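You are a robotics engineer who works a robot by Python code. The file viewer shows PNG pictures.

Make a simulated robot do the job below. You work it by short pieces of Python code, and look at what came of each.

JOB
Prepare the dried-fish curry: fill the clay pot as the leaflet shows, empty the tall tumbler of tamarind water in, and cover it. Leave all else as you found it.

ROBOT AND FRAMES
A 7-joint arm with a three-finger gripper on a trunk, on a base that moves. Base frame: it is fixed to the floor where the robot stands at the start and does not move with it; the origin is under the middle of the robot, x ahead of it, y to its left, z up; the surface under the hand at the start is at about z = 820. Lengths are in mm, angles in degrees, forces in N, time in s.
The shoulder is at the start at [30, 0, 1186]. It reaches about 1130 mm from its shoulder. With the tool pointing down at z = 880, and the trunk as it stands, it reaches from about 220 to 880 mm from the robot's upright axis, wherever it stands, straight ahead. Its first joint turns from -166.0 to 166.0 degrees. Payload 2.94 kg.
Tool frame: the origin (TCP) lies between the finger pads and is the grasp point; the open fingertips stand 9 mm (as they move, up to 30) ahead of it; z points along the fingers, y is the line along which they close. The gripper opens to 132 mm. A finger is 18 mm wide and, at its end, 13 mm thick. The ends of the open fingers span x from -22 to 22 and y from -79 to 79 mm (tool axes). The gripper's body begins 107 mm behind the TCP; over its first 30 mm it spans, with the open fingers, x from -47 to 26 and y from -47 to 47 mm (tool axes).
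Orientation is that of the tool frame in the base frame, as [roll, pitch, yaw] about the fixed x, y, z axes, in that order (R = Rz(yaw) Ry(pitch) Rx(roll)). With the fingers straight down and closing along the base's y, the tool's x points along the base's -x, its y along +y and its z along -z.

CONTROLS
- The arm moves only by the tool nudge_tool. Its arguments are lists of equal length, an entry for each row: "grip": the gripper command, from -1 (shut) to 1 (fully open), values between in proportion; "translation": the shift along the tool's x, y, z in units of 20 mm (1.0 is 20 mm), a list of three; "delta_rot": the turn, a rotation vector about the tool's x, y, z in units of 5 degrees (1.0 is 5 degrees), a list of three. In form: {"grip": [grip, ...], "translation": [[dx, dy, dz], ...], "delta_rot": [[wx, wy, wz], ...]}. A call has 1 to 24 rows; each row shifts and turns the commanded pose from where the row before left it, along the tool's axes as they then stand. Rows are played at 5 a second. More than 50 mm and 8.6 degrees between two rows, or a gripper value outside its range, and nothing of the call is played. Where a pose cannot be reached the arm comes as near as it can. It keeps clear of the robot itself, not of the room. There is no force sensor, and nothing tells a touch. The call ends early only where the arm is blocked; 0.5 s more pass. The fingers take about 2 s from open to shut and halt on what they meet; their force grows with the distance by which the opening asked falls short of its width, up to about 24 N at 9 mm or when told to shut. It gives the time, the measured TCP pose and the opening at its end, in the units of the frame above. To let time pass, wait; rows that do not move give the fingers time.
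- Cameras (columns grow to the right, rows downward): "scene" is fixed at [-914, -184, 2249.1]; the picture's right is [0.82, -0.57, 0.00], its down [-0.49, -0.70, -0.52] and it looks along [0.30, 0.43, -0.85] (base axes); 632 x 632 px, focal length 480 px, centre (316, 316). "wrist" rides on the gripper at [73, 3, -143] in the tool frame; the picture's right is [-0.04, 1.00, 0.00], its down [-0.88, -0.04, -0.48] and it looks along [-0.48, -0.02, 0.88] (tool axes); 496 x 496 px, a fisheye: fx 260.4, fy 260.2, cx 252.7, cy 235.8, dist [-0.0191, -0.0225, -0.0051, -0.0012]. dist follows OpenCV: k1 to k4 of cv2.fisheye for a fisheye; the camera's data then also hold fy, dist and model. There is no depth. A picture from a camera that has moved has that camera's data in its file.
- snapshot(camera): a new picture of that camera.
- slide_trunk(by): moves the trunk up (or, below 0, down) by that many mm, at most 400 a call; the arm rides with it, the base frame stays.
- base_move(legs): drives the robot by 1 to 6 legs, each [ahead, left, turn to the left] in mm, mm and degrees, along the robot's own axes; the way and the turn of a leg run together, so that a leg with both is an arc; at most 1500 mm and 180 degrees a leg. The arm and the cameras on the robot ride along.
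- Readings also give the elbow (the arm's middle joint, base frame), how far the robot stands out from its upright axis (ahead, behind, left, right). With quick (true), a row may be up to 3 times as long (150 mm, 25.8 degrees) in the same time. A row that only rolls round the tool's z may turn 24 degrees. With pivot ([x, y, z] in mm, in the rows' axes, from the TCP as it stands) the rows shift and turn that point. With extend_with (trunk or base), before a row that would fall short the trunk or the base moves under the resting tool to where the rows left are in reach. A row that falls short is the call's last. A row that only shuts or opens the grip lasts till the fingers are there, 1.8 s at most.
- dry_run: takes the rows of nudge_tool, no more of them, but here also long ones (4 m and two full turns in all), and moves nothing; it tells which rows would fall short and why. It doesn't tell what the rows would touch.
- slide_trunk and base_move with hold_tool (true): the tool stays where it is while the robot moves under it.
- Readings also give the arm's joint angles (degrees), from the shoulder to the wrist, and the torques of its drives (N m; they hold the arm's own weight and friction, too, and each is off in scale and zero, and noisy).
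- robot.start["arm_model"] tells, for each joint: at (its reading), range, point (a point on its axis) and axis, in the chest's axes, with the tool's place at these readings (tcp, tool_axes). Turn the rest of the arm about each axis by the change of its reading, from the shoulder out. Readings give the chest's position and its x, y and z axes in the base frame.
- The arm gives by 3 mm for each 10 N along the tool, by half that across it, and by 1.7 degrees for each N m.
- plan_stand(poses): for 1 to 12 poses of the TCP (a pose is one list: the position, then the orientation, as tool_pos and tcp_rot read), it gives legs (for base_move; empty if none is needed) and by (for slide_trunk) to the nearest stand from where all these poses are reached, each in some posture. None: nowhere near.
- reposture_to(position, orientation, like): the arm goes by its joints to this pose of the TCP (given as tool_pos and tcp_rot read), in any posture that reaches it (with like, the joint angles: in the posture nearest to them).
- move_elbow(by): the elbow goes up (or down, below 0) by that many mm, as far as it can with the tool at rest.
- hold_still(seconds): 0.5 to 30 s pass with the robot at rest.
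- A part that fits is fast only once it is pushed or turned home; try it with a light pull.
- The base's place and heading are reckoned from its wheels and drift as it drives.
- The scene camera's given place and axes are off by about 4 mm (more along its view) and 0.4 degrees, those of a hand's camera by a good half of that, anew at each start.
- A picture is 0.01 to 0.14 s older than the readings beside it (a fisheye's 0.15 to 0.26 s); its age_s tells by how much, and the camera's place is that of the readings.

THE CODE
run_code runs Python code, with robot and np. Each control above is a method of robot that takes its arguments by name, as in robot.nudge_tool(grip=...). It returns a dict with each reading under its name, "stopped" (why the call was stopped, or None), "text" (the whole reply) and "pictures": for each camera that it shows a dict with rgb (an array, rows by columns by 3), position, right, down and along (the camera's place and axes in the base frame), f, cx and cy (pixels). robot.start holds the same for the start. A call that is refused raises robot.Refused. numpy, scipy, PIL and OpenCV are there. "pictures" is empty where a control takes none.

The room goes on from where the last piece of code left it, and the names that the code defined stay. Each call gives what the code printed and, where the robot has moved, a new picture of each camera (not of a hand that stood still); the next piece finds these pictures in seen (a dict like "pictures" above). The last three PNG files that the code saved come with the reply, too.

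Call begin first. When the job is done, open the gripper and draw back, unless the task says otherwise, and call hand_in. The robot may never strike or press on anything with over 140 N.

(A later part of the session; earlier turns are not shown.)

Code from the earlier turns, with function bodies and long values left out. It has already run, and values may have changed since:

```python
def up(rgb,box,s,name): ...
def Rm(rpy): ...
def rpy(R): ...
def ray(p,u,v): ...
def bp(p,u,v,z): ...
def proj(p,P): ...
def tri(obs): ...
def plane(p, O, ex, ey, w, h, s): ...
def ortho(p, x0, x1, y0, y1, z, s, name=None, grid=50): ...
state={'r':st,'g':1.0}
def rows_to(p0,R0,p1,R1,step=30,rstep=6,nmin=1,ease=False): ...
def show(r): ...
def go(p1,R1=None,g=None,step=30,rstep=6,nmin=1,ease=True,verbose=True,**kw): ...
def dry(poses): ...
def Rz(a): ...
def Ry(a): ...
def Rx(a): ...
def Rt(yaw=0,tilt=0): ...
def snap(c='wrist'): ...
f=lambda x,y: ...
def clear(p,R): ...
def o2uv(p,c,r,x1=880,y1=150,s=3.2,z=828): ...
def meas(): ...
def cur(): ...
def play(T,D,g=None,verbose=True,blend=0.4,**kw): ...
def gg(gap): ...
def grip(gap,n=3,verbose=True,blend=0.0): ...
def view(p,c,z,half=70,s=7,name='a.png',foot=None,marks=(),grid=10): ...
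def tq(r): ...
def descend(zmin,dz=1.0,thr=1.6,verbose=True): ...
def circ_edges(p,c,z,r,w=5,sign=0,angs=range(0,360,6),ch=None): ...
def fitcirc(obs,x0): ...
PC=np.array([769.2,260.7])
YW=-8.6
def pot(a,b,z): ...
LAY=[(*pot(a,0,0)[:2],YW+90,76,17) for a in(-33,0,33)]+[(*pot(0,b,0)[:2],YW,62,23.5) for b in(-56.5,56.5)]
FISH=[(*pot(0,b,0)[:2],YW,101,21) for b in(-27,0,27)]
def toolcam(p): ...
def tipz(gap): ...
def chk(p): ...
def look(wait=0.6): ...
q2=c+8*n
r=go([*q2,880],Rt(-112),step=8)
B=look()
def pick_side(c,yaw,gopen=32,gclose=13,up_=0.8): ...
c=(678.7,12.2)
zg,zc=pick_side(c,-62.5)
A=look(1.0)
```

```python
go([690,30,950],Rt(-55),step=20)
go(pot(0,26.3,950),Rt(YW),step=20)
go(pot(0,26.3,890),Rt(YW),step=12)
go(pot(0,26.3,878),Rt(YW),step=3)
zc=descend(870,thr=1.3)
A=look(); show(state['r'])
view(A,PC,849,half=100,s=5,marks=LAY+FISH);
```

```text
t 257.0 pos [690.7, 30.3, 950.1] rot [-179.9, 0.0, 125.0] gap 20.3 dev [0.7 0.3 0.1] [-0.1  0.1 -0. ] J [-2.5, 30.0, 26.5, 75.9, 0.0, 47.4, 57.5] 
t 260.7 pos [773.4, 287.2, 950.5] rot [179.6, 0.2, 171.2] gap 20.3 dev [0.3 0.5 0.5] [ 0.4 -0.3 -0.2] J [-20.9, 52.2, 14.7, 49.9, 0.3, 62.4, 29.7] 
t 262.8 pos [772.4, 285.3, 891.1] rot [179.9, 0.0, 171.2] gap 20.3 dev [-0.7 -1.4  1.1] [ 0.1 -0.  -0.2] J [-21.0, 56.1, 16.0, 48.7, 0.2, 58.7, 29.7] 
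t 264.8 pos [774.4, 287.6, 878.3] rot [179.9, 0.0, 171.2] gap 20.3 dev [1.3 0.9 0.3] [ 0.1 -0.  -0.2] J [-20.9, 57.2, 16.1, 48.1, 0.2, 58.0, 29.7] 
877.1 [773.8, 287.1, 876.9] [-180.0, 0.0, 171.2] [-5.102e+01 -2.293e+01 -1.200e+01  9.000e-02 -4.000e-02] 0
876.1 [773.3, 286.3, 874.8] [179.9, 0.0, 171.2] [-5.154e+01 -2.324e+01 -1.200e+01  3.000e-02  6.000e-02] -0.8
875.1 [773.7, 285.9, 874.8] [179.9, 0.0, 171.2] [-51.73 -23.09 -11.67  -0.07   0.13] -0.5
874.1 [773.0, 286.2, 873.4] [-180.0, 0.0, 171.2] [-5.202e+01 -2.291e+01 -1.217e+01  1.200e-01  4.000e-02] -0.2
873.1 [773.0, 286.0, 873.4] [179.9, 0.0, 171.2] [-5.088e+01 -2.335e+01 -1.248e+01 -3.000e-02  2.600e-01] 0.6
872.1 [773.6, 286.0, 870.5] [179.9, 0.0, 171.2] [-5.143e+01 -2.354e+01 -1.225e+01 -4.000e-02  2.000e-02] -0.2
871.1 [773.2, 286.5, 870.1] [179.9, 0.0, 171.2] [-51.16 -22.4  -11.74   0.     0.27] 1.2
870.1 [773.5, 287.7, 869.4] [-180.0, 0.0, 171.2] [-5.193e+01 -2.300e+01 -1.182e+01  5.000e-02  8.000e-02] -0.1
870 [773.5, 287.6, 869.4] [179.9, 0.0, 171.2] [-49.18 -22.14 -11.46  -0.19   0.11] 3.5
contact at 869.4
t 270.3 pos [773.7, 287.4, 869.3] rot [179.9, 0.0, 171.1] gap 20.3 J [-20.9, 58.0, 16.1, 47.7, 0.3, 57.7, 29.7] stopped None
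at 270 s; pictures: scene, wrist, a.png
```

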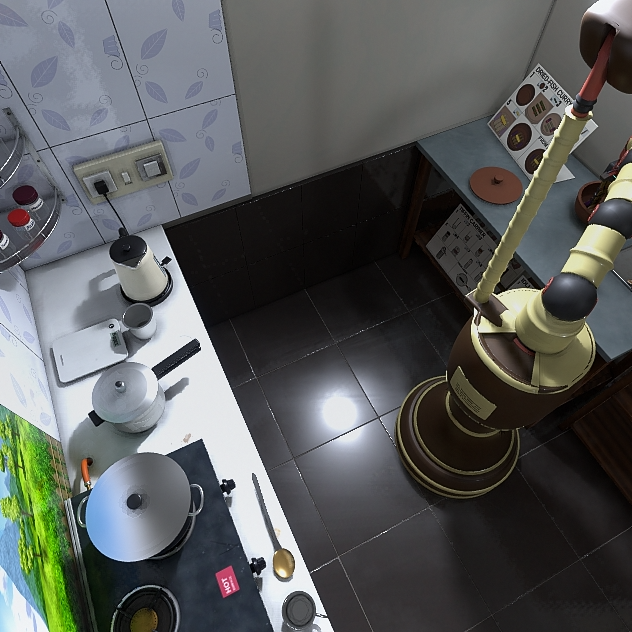

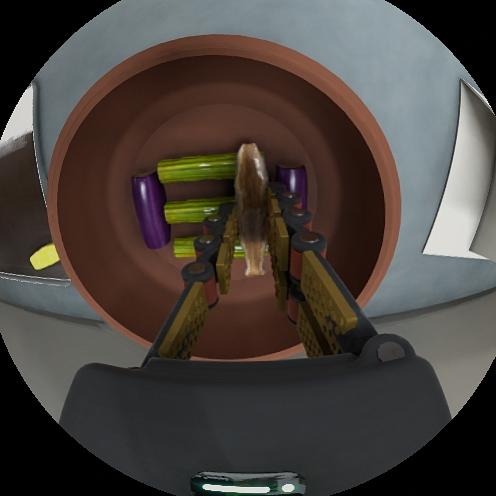

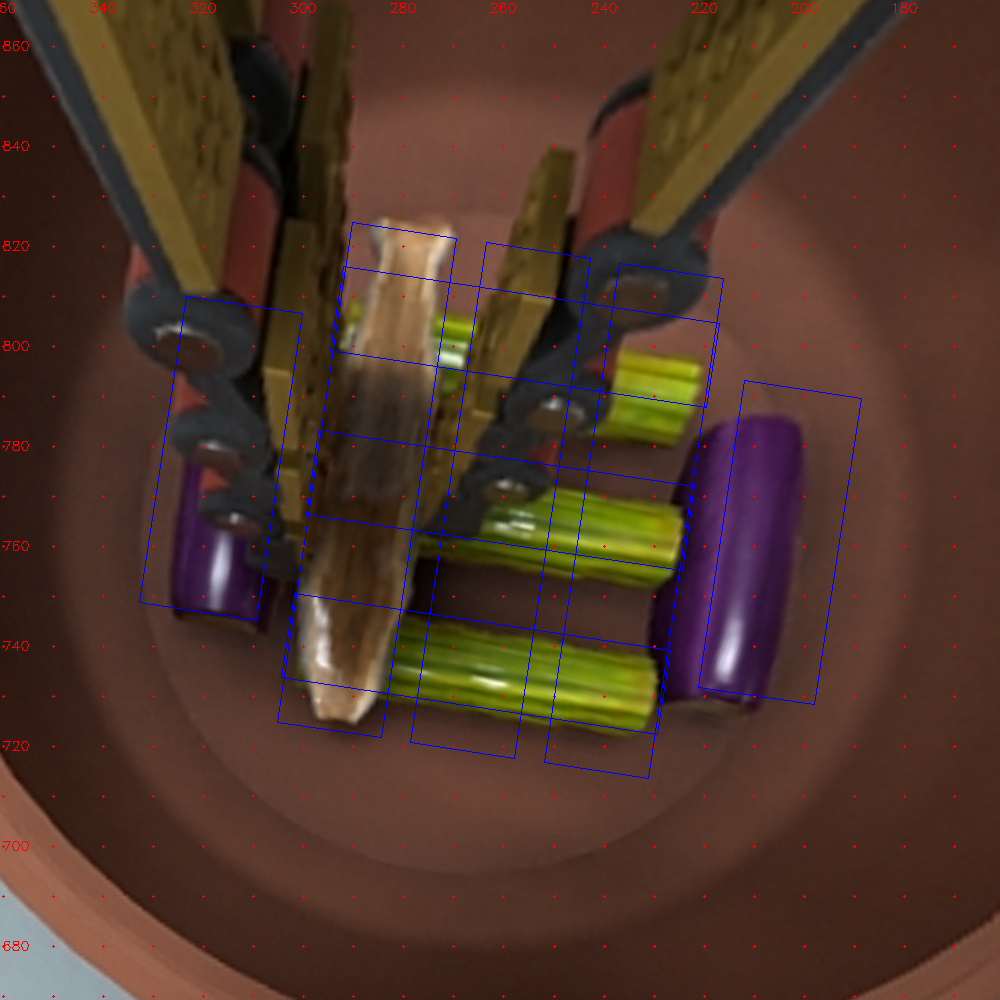

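```python
go(pot(0,26.3,871.3),Rt(YW),blend=0)
grip(24.5,4)
go(pot(0,26.3,893),Rt(YW),step=5,blend=0)
go(pot(20,0,965),Rt(YW),step=20,g=gg(70))
B=look()
view(B,PC,842,half=100,s=5,marks=FISH);
go([690,-60,965],Rt(90),step=25,g=gg(50))
go([668,-129,900],Rt(148.5),step=20)
A=look()
view(A,(668,-129),829,half=70,s=6,foot=((668,-129),148.5,34),marks=[(668,-129,148.5,101,21)],name='b.png');
```

```text
t 271.3 pos [771.9, 285.9, 871.0] rot [-179.7, -0.3, 171.6] gap 20.3 dev [-1.2 -0.8 -0.3] [-0.3  0.3  0.2] J [-21.1, 58.0, 16.0, 47.6, -0.1, 58.4, 29.5] 
t 272.7 pos [771.8, 286.5, 871.2] rot [180.0, -0.2, 171.6] gap 24.6 dev [-1.3 -0.2 -0.1] [0.  0.2 0.2] J [-21.0, 57.6, 16.3, 48.1, 0.2, 57.7, 29.3] 
t 274.3 pos [773.1, 286.4, 892.3] rot [180.0, -0.2, 171.6] gap 24.6 dev [-0.  -0.3 -0.7] [0.  0.2 0.2] J [-21.0, 56.2, 15.8, 48.5, 0.2, 59.2, 29.3] 
t 276.1 pos [789.2, 258.7, 964.9] rot [-180.0, -0.3, 171.7] gap 69.6 dev [ 0.2  1.  -0.1] [0.  0.3 0.3] J [-18.7, 53.2, 13.1, 48.0, 0.1, 65.5, 27.0] 
t 281.5 pos [688.6, -60.4, 965.0] rot [179.9, -0.4, -90.2] gap 49.5 dev [-1.4 -0.4 -0. ] [-0.4  0.1 -0.2] J [5.2, 29.0, 26.1, 75.6, -0.3, 49.0, -94.9] 
t 284.3 pos [667.3, -129.7, 900.0] rot [179.8, 0.1, -31.7] gap 49.5 dev [-0.7 -0.7 -0. ] [-0.1  0.2 -0.2] J [11.6, 32.0, 29.2, 76.2, 0.0, 42.4, -160.1]
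at 285 s; pictures: scene, wrist, a.png, b.png
```

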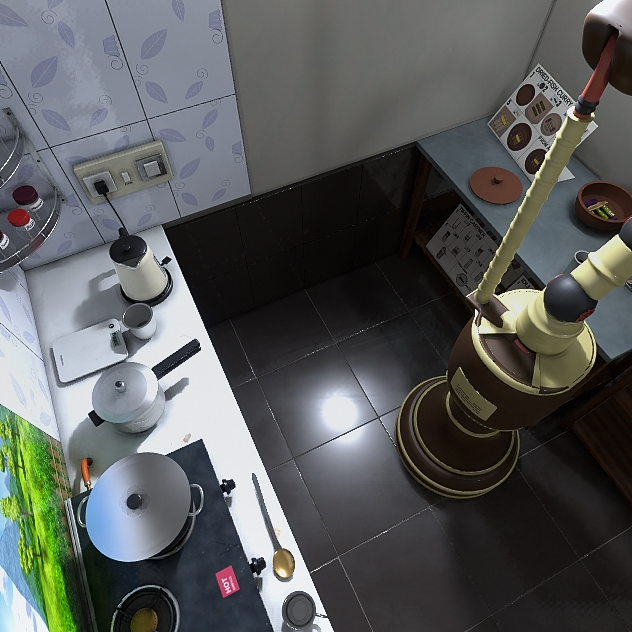

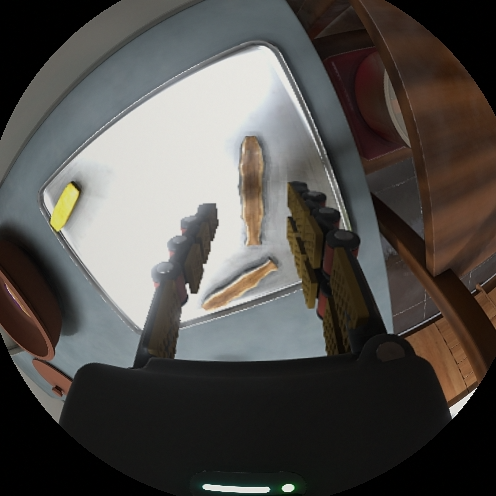

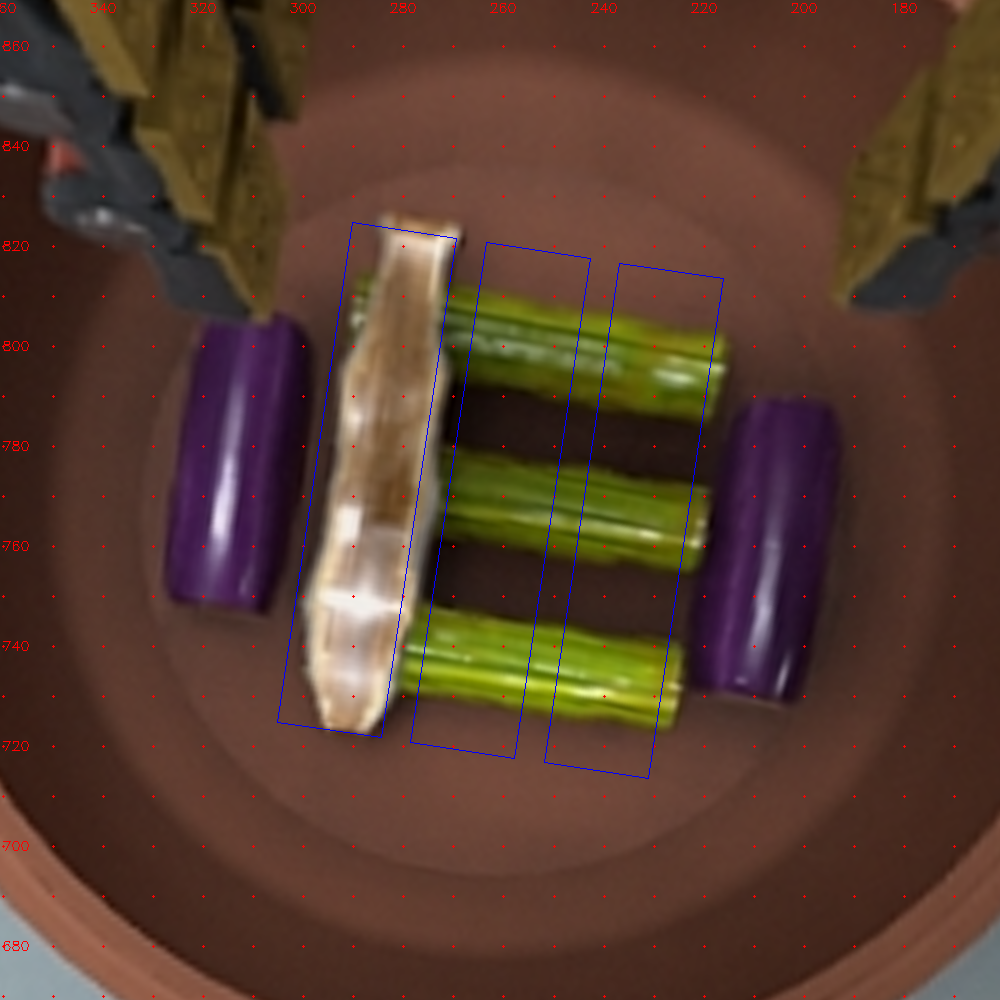

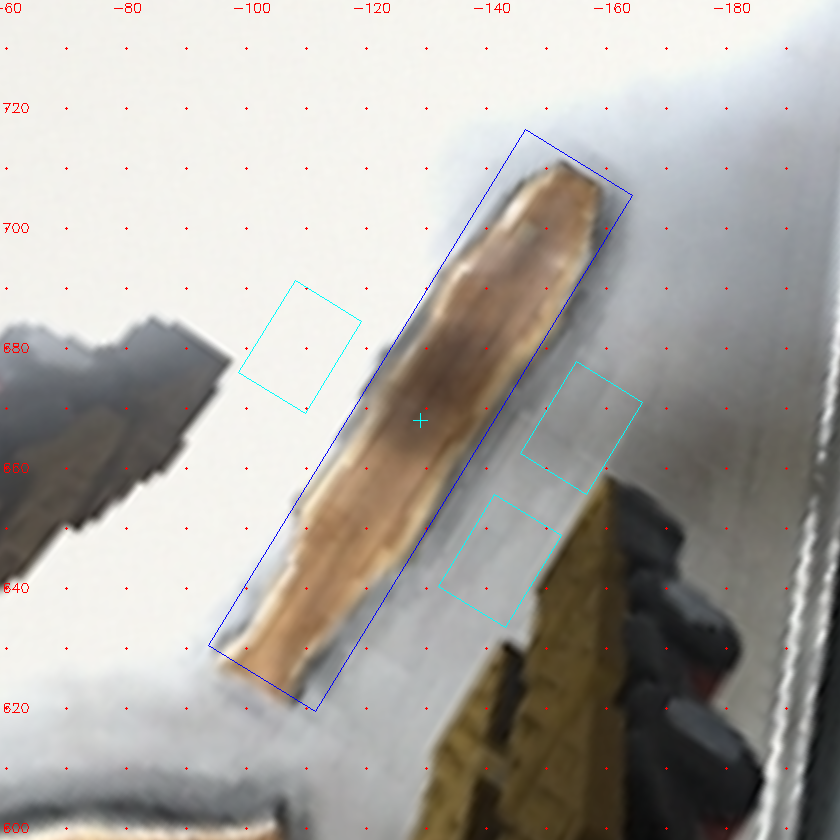

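```python
c=(666.8,-128.3)
zg,zc=pick_side(c,148.3)
A=look(0.6); 
view(A,c,830+880-zg,half=70,s=6,foot=(c,148.3,20),marks=[(*c,148.3,101,21)],name='b.png');
if state['r']['finger_gap']>17:
    go([680,-100,950],Rt(130),step=20)
    go([700,40,950],Rt(60),step=20)
    go(pot(0,-26.3,950),Rt(YW),step=20)
    go(pot(0,-26.3,888),Rt(YW),step=12)
    go(pot(0,-26.3,876),Rt(YW),step=3)
    A=look(); show(state['r'])
    view(A,PC,830+876-zg,half=100,s=5,marks=FISH);
```

```text
contact at 852.7
t 293.0 pos [666.7, -129.3, 853.2] rot [-179.6, -0.4, -31.7] gap 20.3 dev [-0.1 -1.  -0.3] [ 0.1 -0.6  0. ] J [11.7, 35.2, 30.9, 75.1, 0.6, 38.0, -160.4] 
t 295.4 pos [667.5, -128.7, 879.3] rot [179.9, 0.1, -31.7] gap 20.3 dev [ 0.7 -0.4 -0.7] [-0.   0.1  0. ] J [11.5, 33.6, 29.9, 75.5, 0.1, 40.8, -159.9] 
t 297.5 pos [680.3, -100.7, 950.9] rot [-180.0, -0.1, -49.8] gap 20.3 dev [ 0.3 -0.7  0.9] [-0.1 -0.1  0.2] J [8.9, 29.2, 27.2, 76.2, 0.1, 47.1, -139.1] 
t 300.8 pos [699.7, 40.9, 951.5] rot [-180.0, 0.1, -120.0] gap 20.3 dev [-0.3  0.9  1.5] [ 0.1 -0.1  0. ] J [-3.4, 30.9, 26.3, 74.0, 0.1, 48.3, -56.6] 
t 304.5 pos [764.0, 234.1, 949.3] rot [179.9, 0.1, 171.3] gap 20.3 dev [-1.3 -0.6 -0.7] [ 0.1 -0.1 -0.1] J [-17.6, 47.1, 17.8, 55.2, 0.0, 59.3, 26.3] 
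t 306.6 pos [764.3, 233.9, 889.2] rot [180.0, 0.1, 171.3] gap 20.3 dev [-1.  -0.8  1.2] [-0.  -0.1 -0.1] J [-17.6, 51.2, 19.3, 54.0, 0.0, 55.0, 26.3] 
t 308.4 pos [764.7, 235.1, 876.5] rot [180.0, 0.1, 171.3] gap 20.3 dev [-0.6  0.4  0.5] [-0.  -0.1 -0.1] J [-17.6, 52.2, 19.5, 53.5, 0.0, 54.2, 26.3] 
t 309.0 pos [764.8, 235.0, 876.6] rot [180.0, 0.1, 171.3] gap 20.3 J [-17.6, 52.2, 19.5, 53.5, 0.0, 54.2, 26.3] stopped None
at 309 s; pictures: scene, wrist, b.png, a.png
```

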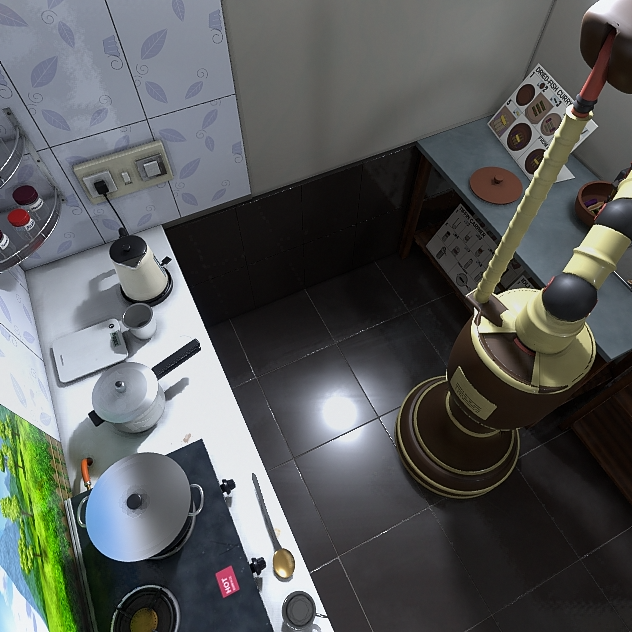

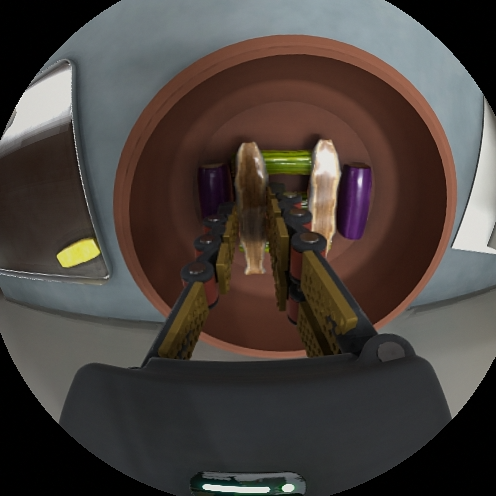

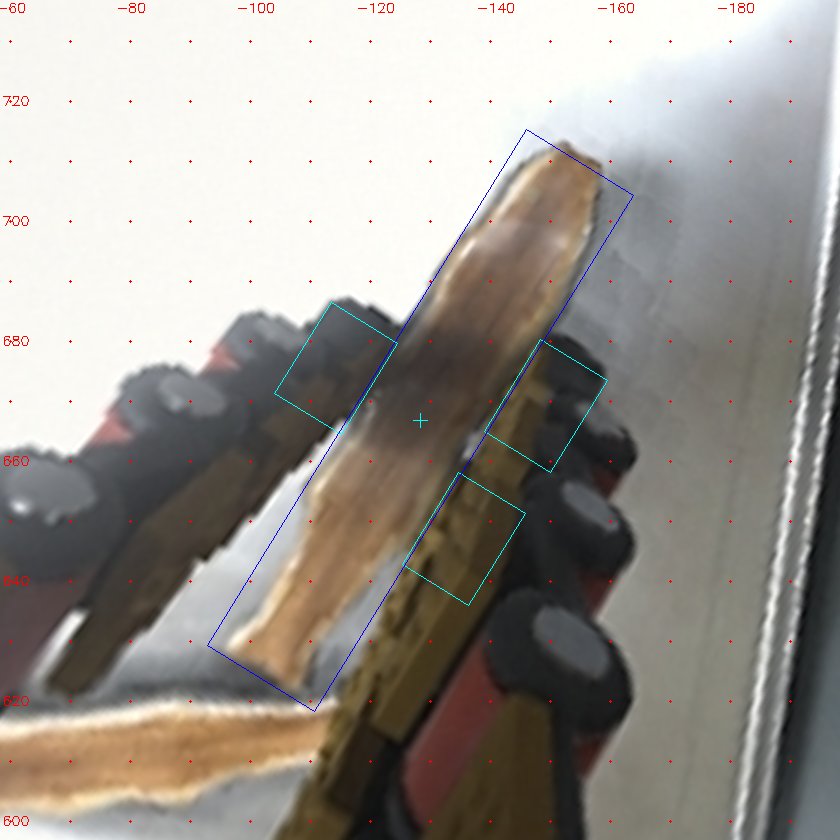

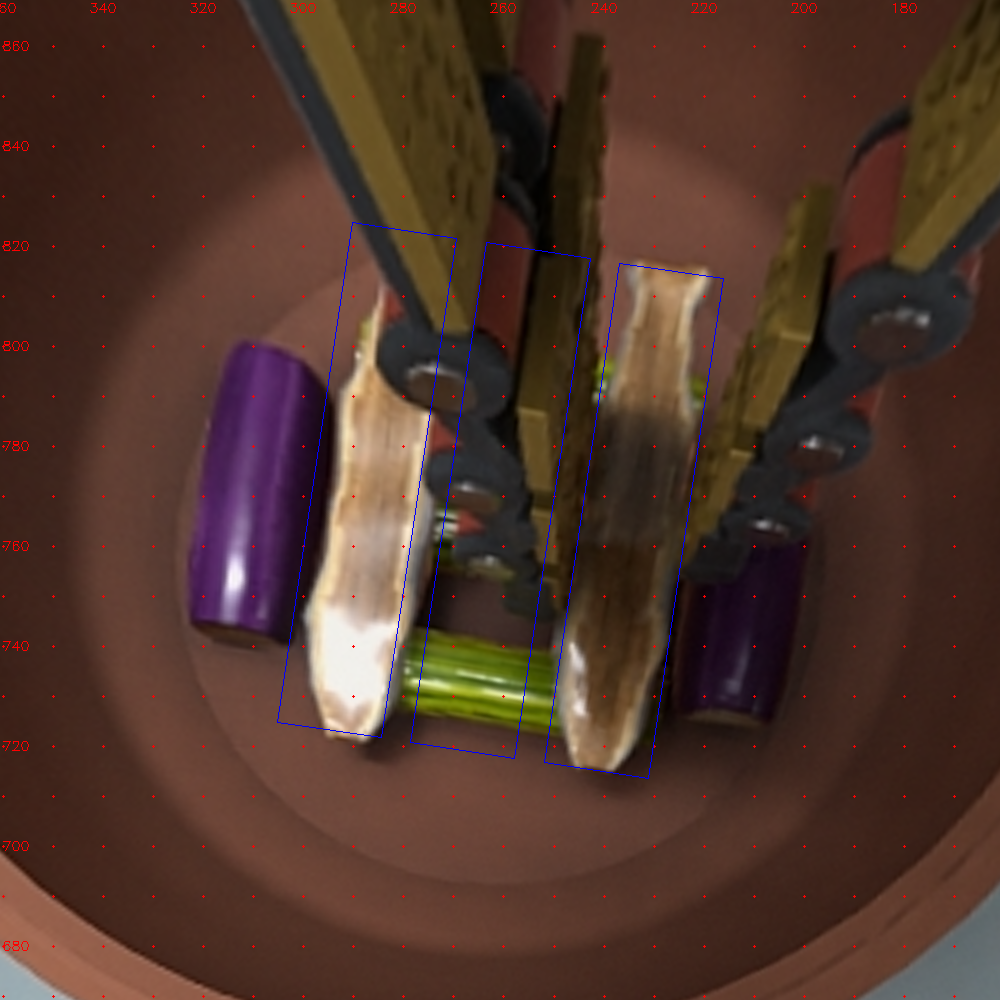

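```python
go(pot(0,-27.2,871.3),Rt(YW),step=2,blend=0)
grip(24.5,4)
go(pot(0,-27.2,893),Rt(YW),step=5,blend=0)
go(pot(20,0,965),Rt(YW),step=20,g=gg(70))
B=look()
view(B,PC,844,half=100,s=5,marks=FISH);
go([680,60,965],Rt(-45),step=25,g=gg(50))
go([592,-57,895],Rt(-85),step=20)
A=look()
view(A,(592,-57),829,half=70,s=6,foot=((592,-57),-85,28),marks=[(592,-57,-85,101,21)],name='b.png');
```

```text
t 310.2 pos [765.8, 233.7, 872.2] rot [179.9, 0.1, 171.3] gap 20.3 dev [ 0.7 -0.1  0.9] [ 0.1 -0.1 -0.1] J [-17.6, 52.5, 19.6, 53.5, 0.0, 53.9, 26.3] 
t 311.3 pos [766.3, 233.8, 872.0] rot [180.0, 0.1, 171.3] gap 24.7 dev [ 1.2 -0.   0.7] [-0.  -0.1 -0.1] J [-17.6, 52.7, 19.5, 53.3, 0.0, 54.1, 26.3] 
t 313.0 pos [766.0, 233.2, 892.6] rot [180.0, 0.1, 171.3] gap 24.7 dev [ 0.9 -0.6 -0.4] [-0.  -0.1 -0.1] J [-17.5, 51.1, 19.1, 53.9, 0.0, 55.4, 26.3] 
t 314.7 pos [790.4, 258.2, 965.5] rot [-179.8, 0.0, 171.3] gap 69.7 dev [1.4 0.5 0.5] [-0.2  0.  -0.1] J [-18.7, 53.1, 13.5, 47.8, -0.1, 65.3, 27.5] 
t 318.2 pos [679.7, 60.0, 963.5] rot [-180.0, 0.2, 135.1] gap 49.6 dev [-0.3  0.  -1.5] [-0.1 -0.1  0.1] J [-5.2, 27.5, 27.3, 77.1, -0.2, 47.7, 50.2] 
t 321.4 pos [592.2, -57.6, 894.8] rot [-179.9, -0.3, 95.3] gap 49.6 dev [ 0.2 -0.6 -0.2] [0.3 0.1 0.3] J [6.0, 21.6, 35.1, 88.8, 0.5, 34.4, 78.2]
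at 322 s; pictures: scene, wrist, a.png, b.png
```

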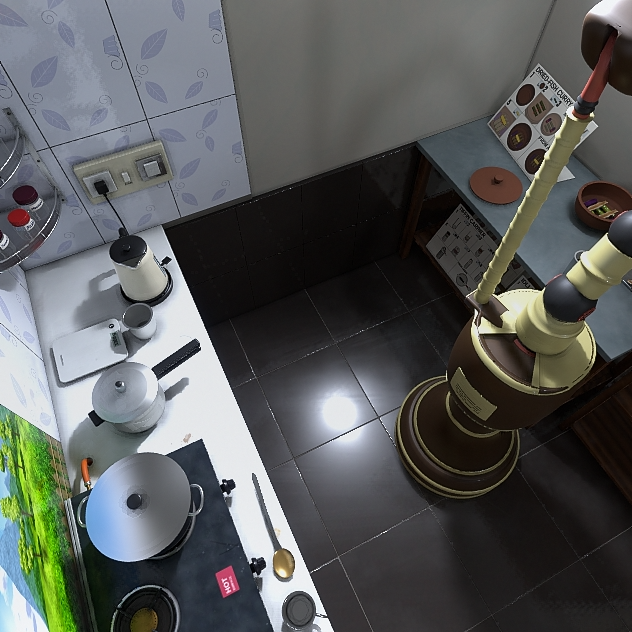

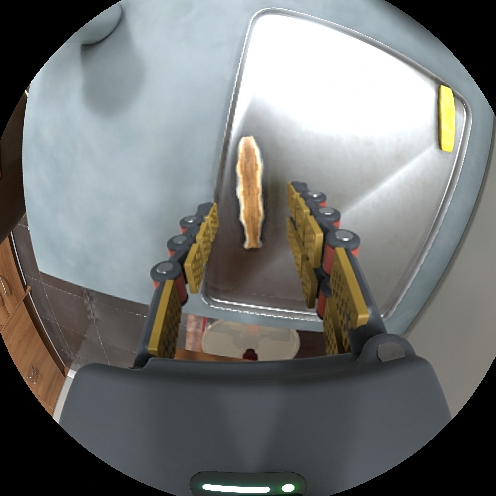

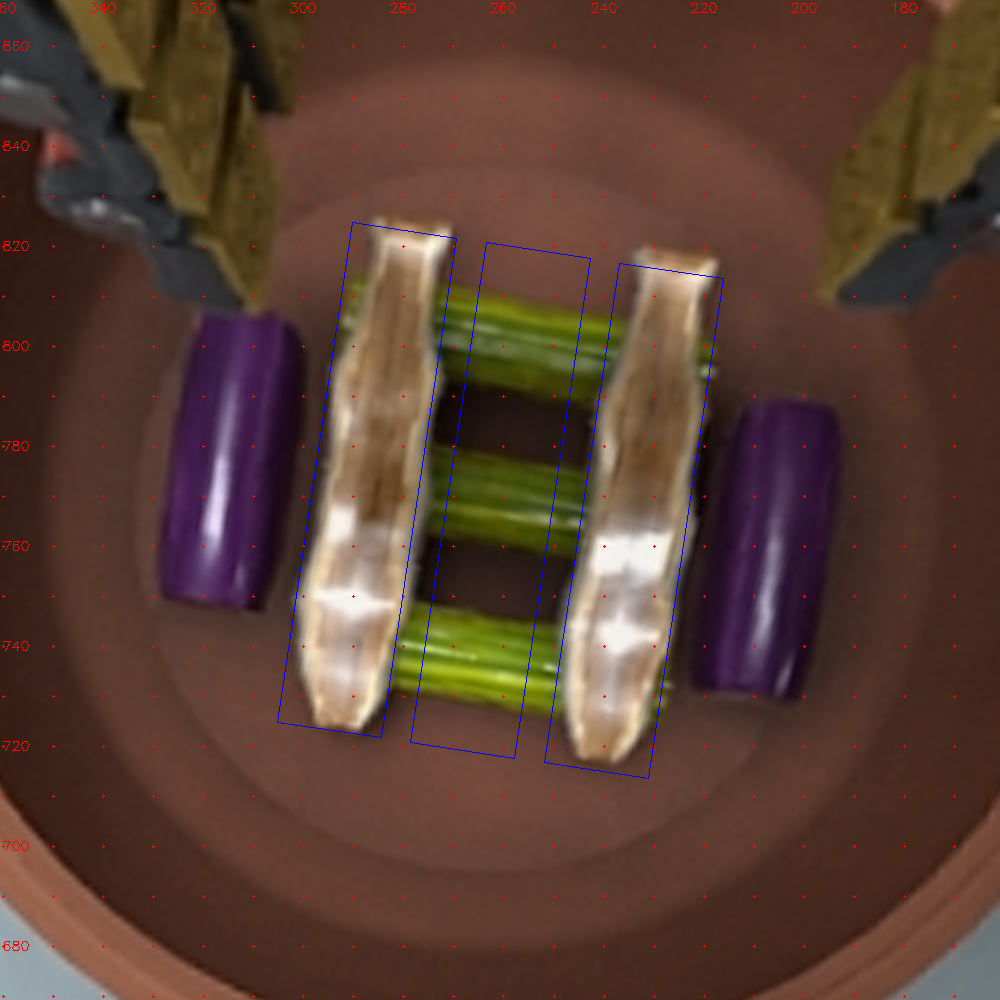

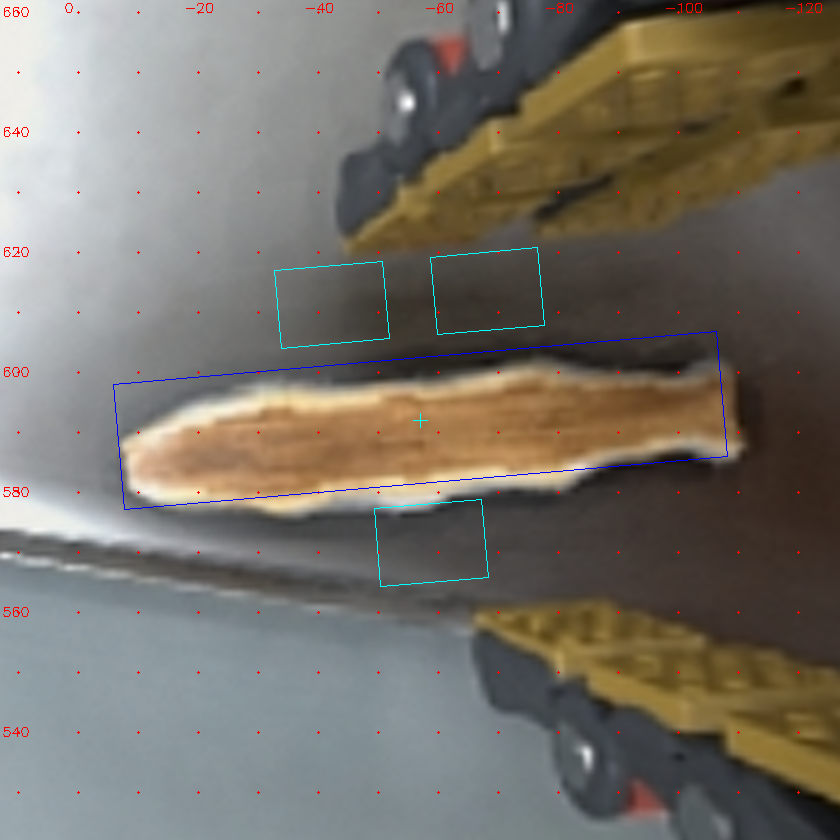

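```python
c=np.array([592.6,-80.]); yw=-85.3
go([*c,868],Rt(yw),step=8,g=gg(26),nmin=3)
A=look()
view(A,(592,-65),829,half=60,s=6,foot=(c,yw,26),name='b.png');
go([*c,862],Rt(yw),step=3)
zc=descend(852,thr=1.4)
B=look()
view(B,(592,-65),829,half=60,s=6,foot=(c,yw,26));
```

```text
t 323.8 pos [594.3, -80.5, 868.2] rot [179.9, 0.0, 94.8] gap 25.3 dev [ 1.7 -0.5  0.2] [ 0.  -0.1  0.1] J [8.3, 24.8, 36.0, 87.3, 0.2, 31.5, 76.8] 
t 325.8 pos [592.6, -80.1, 860.1] rot [179.9, 0.0, 94.8] gap 25.3 dev [ 0.  -0.1 -1.9] [ 0.  -0.1  0.1] J [8.2, 25.4, 36.3, 87.0, 0.1, 30.9, 76.9] 
860.2 [592.9, -80.7, 860.4] [179.9, 0.0, 94.8] [-35.64 -18.78  -8.47   0.    -0.04] 0
859.2 [593.8, -79.8, 858.0] [179.9, 0.0, 94.8] [-3.552e+01 -1.873e+01 -7.880e+00  4.000e-02  3.000e-02] 0.2
858.2 [592.6, -79.4, 858.2] [179.9, 0.0, 94.8] [-3.597e+01 -1.866e+01 -7.800e+00 -1.000e-02  5.000e-02] -0.3
857.2 [592.1, -80.4, 857.2] [179.9, 0.0, 94.8] [-3.623e+01 -1.920e+01 -8.120e+00  1.000e-02  2.300e-01] -1.0
856.2 [593.3, -80.1, 856.6] [179.9, 0.0, 94.8] [-3.565e+01 -1.879e+01 -7.050e+00  2.000e-02  4.000e-02] 0.1
855.2 [592.1, -79.6, 853.8] [179.9, 0.0, 94.8] [-36.82 -18.46  -7.55  -0.08  -0.07] -0.8
854.2 [591.7, -79.7, 853.4] [179.9, 0.0, 94.8] [-3.588e+01 -1.917e+01 -8.050e+00 -3.000e-02 -1.000e-02] -0.5
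853.2 [592.7, -80.1, 853.6] [179.9, 0.0, 94.8] [-35.84 -19.58  -8.09   0.1    0.19] -0.8
852.2 [592.9, -79.6, 853.3] [179.9, 0.0, 94.8] [-33.68 -17.26  -7.11  -0.15  -0.27] 3.9
contact at 853.3
at 331 s; pictures: scene, wrist, b.png, a.png
```

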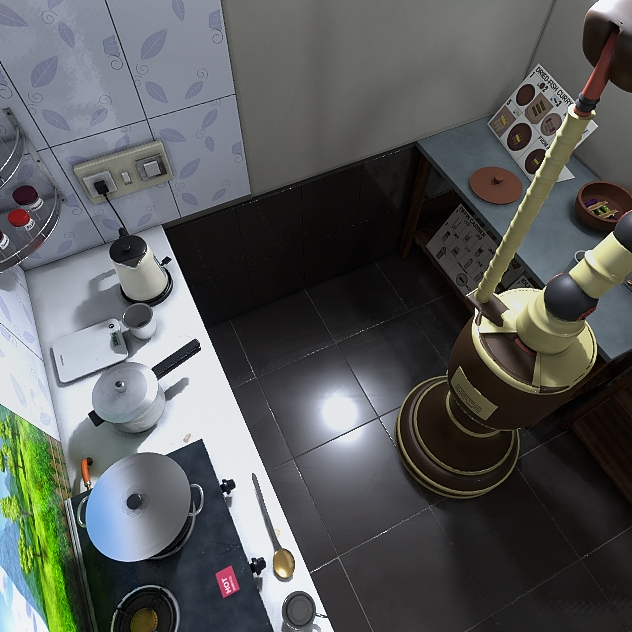

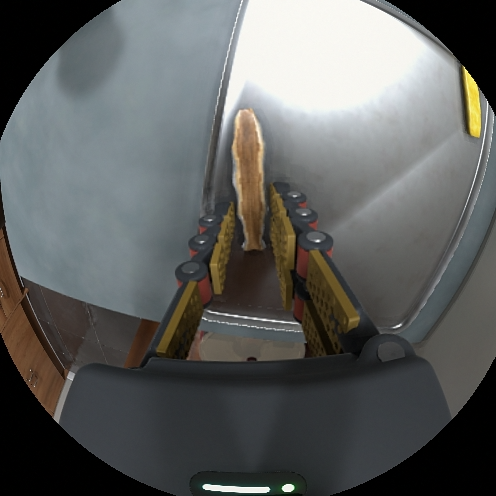

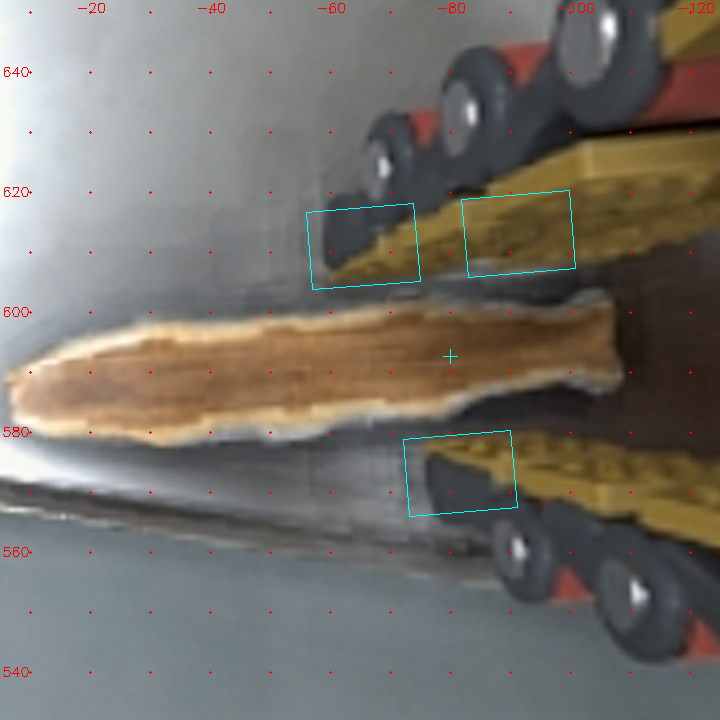

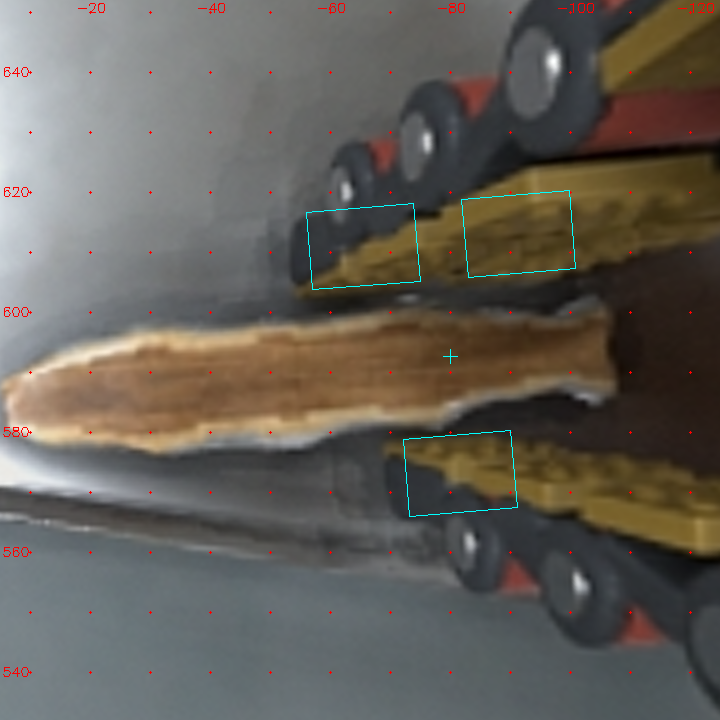

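```python
go([*c,854.3],Rt(yw),blend=0)
grip(14,4)
go([c[0]+3,c[1],856],Rt(yw),step=2,blend=0)
go([c[0]+27,c[1],855.3],Rt(yw),step=5,blend=0)
grip(30,4)
go([c[0]+25,c[1]+21,878],Rt(yw),step=8)
A=look()
c=np.array([617.7,-58])
view(A,c,829,half=70,s=6,foot=(c,yw,30),marks=[(*c,yw,101,21)]);
```

```text
t 331.6 pos [591.3, -80.2, 854.8] rot [179.9, 0.0, 94.8] gap 25.3 dev [-1.3 -0.2  0.5] [ 0.  -0.1  0.1] J [8.2, 25.9, 36.6, 86.8, 0.1, 30.4, 76.9] 
t 333.1 pos [593.1, -80.1, 855.6] rot [-180.0, 0.0, 94.8] gap 20.4 dev [ 0.5 -0.1  1.3] [-0.   0.   0.1] J [8.2, 26.0, 36.5, 86.7, 0.1, 30.5, 77.0] 
t 333.8 pos [595.3, -79.8, 854.6] rot [-180.0, 0.0, 94.8] gap 20.4 dev [-0.3  0.2 -1.4] [-0.   0.   0.1] J [8.2, 26.3, 36.3, 86.3, 0.1, 30.8, 76.9] 
t 335.5 pos [621.0, -80.9, 856.8] rot [-180.0, 0.0, 94.8] gap 20.4 dev [ 1.4 -0.9  1.5] [-0.   0.   0.1] J [7.8, 29.0, 34.8, 82.8, 0.1, 33.1, 77.3] 
t 336.9 pos [620.5, -81.0, 857.0] rot [-180.0, 0.0, 94.8] gap 30.1 dev [ 0.9 -1.   1.7] [-0.   0.   0.1] J [7.8, 29.0, 34.8, 82.8, 0.0, 33.1, 77.4] 
t 338.5 pos [618.4, -58.9, 878.6] rot [-180.0, 0.1, 94.8] gap 30.1 dev [0.8 0.1 0.6] [-0.1 -0.   0.1] J [5.8, 26.4, 34.3, 84.4, 0.0, 34.6, 79.4]
at 339 s; pictures: scene, wrist, a.png
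```

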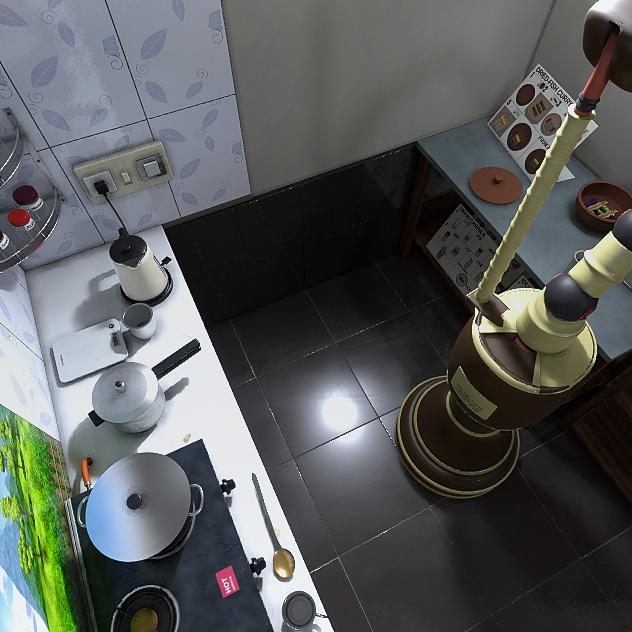

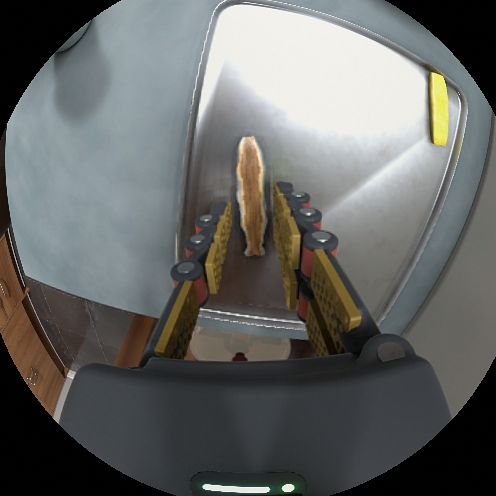

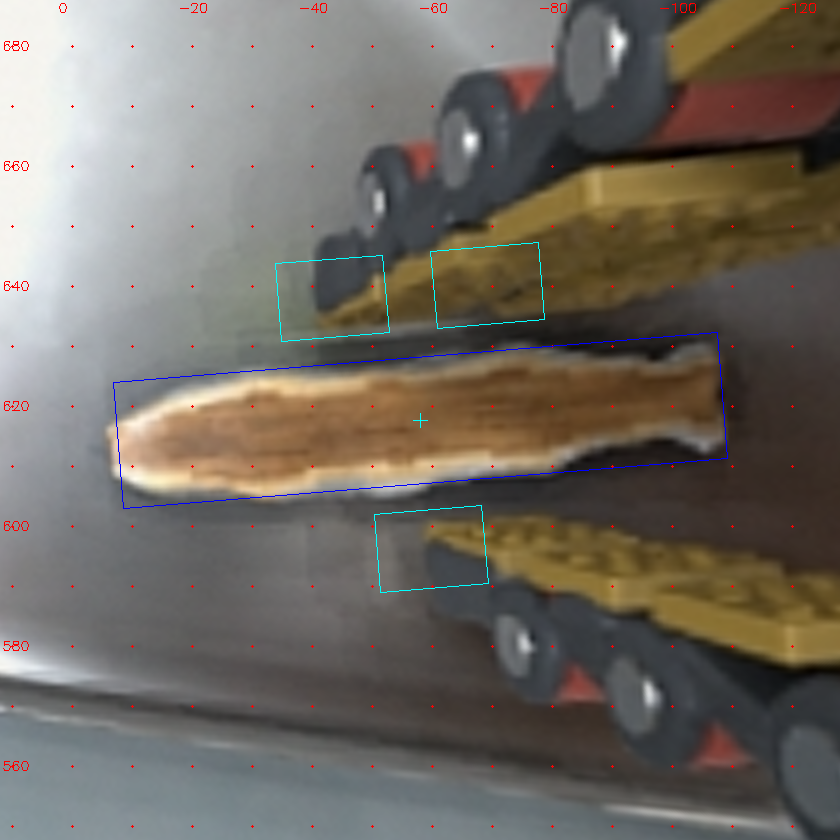

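```python
c=(617.7,-57.8)
zg,zc=pick_side(c,-85.3,gopen=30,up_=1.8)
if state['r']['finger_gap']>17:
    go([640,-30,950],Rt(-75),step=20)
    go(pot(0,-0.4,950),Rt(YW),step=20)
    go(pot(0,-0.4,892),Rt(YW),step=12)
    go(pot(0,-0.4,882),Rt(YW),step=3)
    zc=descend(875,thr=1.3)
    A=look(); show(state['r'])
    view(A,PC,850,half=100,s=5,marks=FISH);
```

```text
contact at 853.2
t 346.5 pos [618.3, -58.0, 855.0] rot [-180.0, -0.1, 94.5] gap 20.4 dev [ 0.6 -0.2  0. ] [ 0.1  0.  -0.2] J [5.7, 28.6, 35.1, 83.4, 0.2, 32.8, 79.5] 
t 348.6 pos [618.4, -56.2, 879.4] rot [-180.0, -0.1, 94.5] gap 20.4 dev [ 0.7  1.6 -0.6] [ 0.1  0.  -0.2] J [5.7, 26.3, 34.3, 84.4, 0.2, 34.8, 79.5] 
t 350.3 pos [640.3, -29.6, 950.1] rot [-180.0, 0.0, 105.1] gap 20.4 dev [0.3 0.4 0.1] [-0.   0.   0.1] J [2.9, 22.6, 30.6, 83.4, -0.1, 42.9, 72.2] 
t 354.3 pos [769.7, 261.3, 951.6] rot [179.5, 0.3, 171.3] gap 20.4 dev [0.6 1.  1.6] [ 0.4 -0.4 -0.1] J [-19.3, 49.2, 16.9, 52.4, 0.3, 60.7, 27.9] 
t 356.2 pos [768.7, 260.3, 890.9] rot [179.9, 0.1, 171.5] gap 20.4 dev [-0.4 -0.  -1.1] [ 0.1 -0.1  0.1] J [-19.3, 53.3, 18.1, 51.0, 0.1, 57.2, 27.9] 
t 357.9 pos [769.0, 259.3, 883.3] rot [179.9, 0.0, 171.5] gap 20.4 dev [-0.1 -1.   1.3] [ 0.1 -0.   0.1] J [-19.3, 54.0, 18.3, 50.8, 0.1, 56.6, 27.9] 
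881.5 [769.5, 259.2, 882.0] [179.9, 0.0, 171.5] [-4.907e+01 -2.331e+01 -1.214e+01 -2.000e-02  2.200e-01] 0
880.5 [768.1, 258.8, 881.6] [179.9, 0.0, 171.5] [-50.86 -22.99 -11.95   0.17   0.06] -1.5
879.5 [769.4, 258.2, 880.4] [179.9, 0.0, 171.5] [-5.109e+01 -2.255e+01 -1.224e+01  9.000e-02  2.000e-02] -0.5
878.5 [768.9, 258.1, 879.2] [179.9, 0.1, 171.5] [-48.27 -22.48 -11.76   0.15   0.36] 2.9
contact at 879.2
t 361.4 pos [768.9, 258.1, 879.2] rot [179.9, 0.1, 171.5] gap 20.4 J [-19.2, 54.1, 18.4, 50.8, 0.0, 56.3, 27.8] stopped None
at 361 s; pictures: scene, wrist, a.png
```

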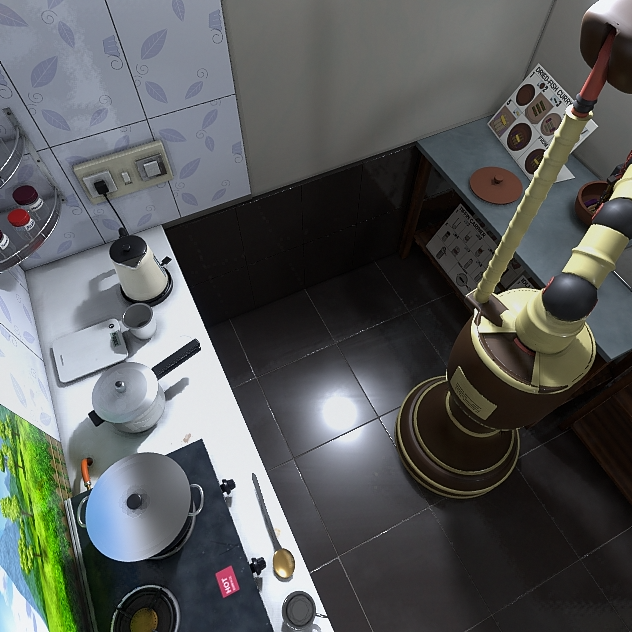

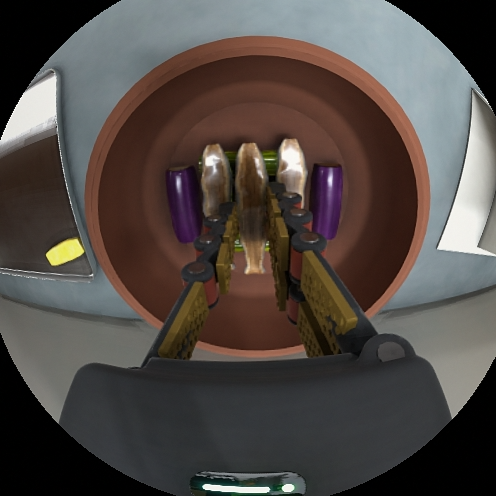

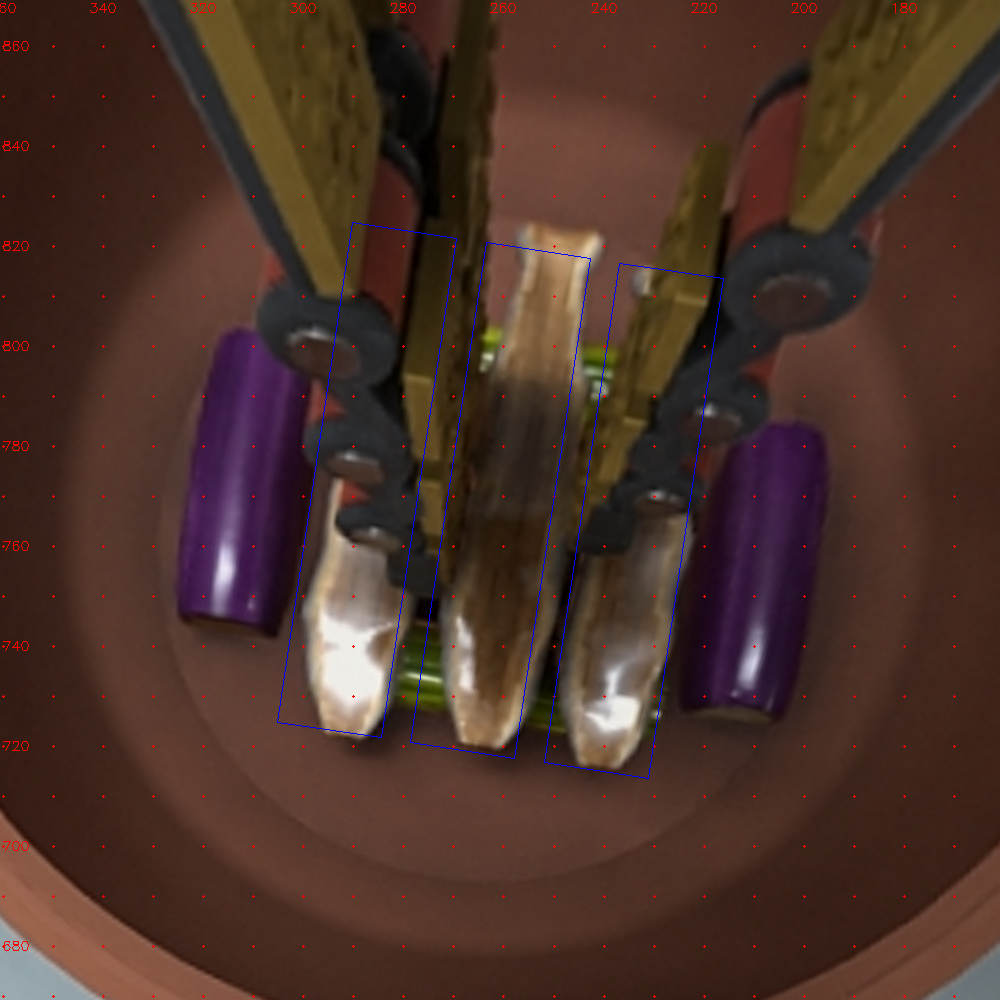

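```python
go(pot(0,-0.4,880.8),Rt(YW),blend=0)
go(pot(-0.5,1.2,880.8),Rt(YW),blend=0)
grip(18,3); grip(24.5,4)
go(pot(0,1,900),Rt(YW),step=5,blend=0)
go(pot(20,0,965),Rt(YW),step=20,g=gg(70))
B=look()
view(B,PC,848,half=100,s=5,marks=FISH);
go([775,80,965],Rt(60),step=25,g=gg(50))
go([779,43,900],Rt(97),step=15)
A=look()
view(A,(779,43),829,half=60,s=7,foot=((779,43),97,30),marks=[(779,43,97,69,21)],name='b.png');
```

```text
t 362.1 pos [769.3, 258.7, 881.3] rot [179.9, 0.0, 171.5] gap 20.4 dev [ 0.2 -1.6  0.5] [ 0.1 -0.   0.1] J [-19.2, 54.1, 18.3, 50.7, 0.1, 56.5, 27.8] 
t 362.5 pos [769.5, 260.5, 880.0] rot [179.9, 0.0, 171.5] gap 20.4 dev [ 0.6 -1.5 -0.8] [ 0.1 -0.   0.1] J [-19.4, 54.2, 18.3, 50.6, 0.1, 56.5, 28.0] 
t 363.3 pos [769.6, 260.8, 879.7] rot [-180.0, 0.0, 171.5] gap 20.4 dev [ 0.7 -1.2 -1.1] [-0.   0.   0.1] J [-19.4, 54.3, 18.2, 50.5, 0.0, 56.7, 28.0] 
t 364.9 pos [769.0, 260.7, 879.6] rot [-179.8, -0.2, 171.4] gap 24.1 dev [ 0.1 -1.3 -1.2] [-0.2  0.2  0. ] J [-19.4, 54.3, 18.2, 50.6, 0.0, 56.7, 28.1] 
t 366.7 pos [769.2, 260.1, 900.4] rot [-179.8, -0.2, 171.4] gap 24.3 dev [-0.1 -1.6  0.4] [-0.2  0.2  0. ] J [-19.4, 53.0, 17.8, 51.0, 0.0, 58.0, 28.0] 
t 368.5 pos [788.6, 257.7, 964.6] rot [-179.7, -0.3, 171.4] gap 69.7 dev [-0.4 -0.  -0.4] [-0.3  0.3  0. ] J [-18.7, 53.2, 13.7, 47.4, -0.1, 65.8, 27.4] 
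t 372.4 pos [776.2, 79.4, 964.8] rot [179.7, 0.0, -120.2] gap 49.4 dev [ 1.2 -0.6 -0.2] [ 0.2  0.3 -0.2] J [-5.9, 42.5, 19.7, 59.3, 0.2, 58.3, -54.0] 
t 374.7 pos [778.3, 42.3, 901.0] rot [179.9, -0.4, -83.0] gap 49.4 dev [-0.7 -0.7  1. ] [-0.4  0.1 -0. ] J [-3.3, 46.6, 21.5, 58.3, -0.4, 53.3, -93.4]
at 375 s; pictures: scene, wrist, a.png, b.png
```

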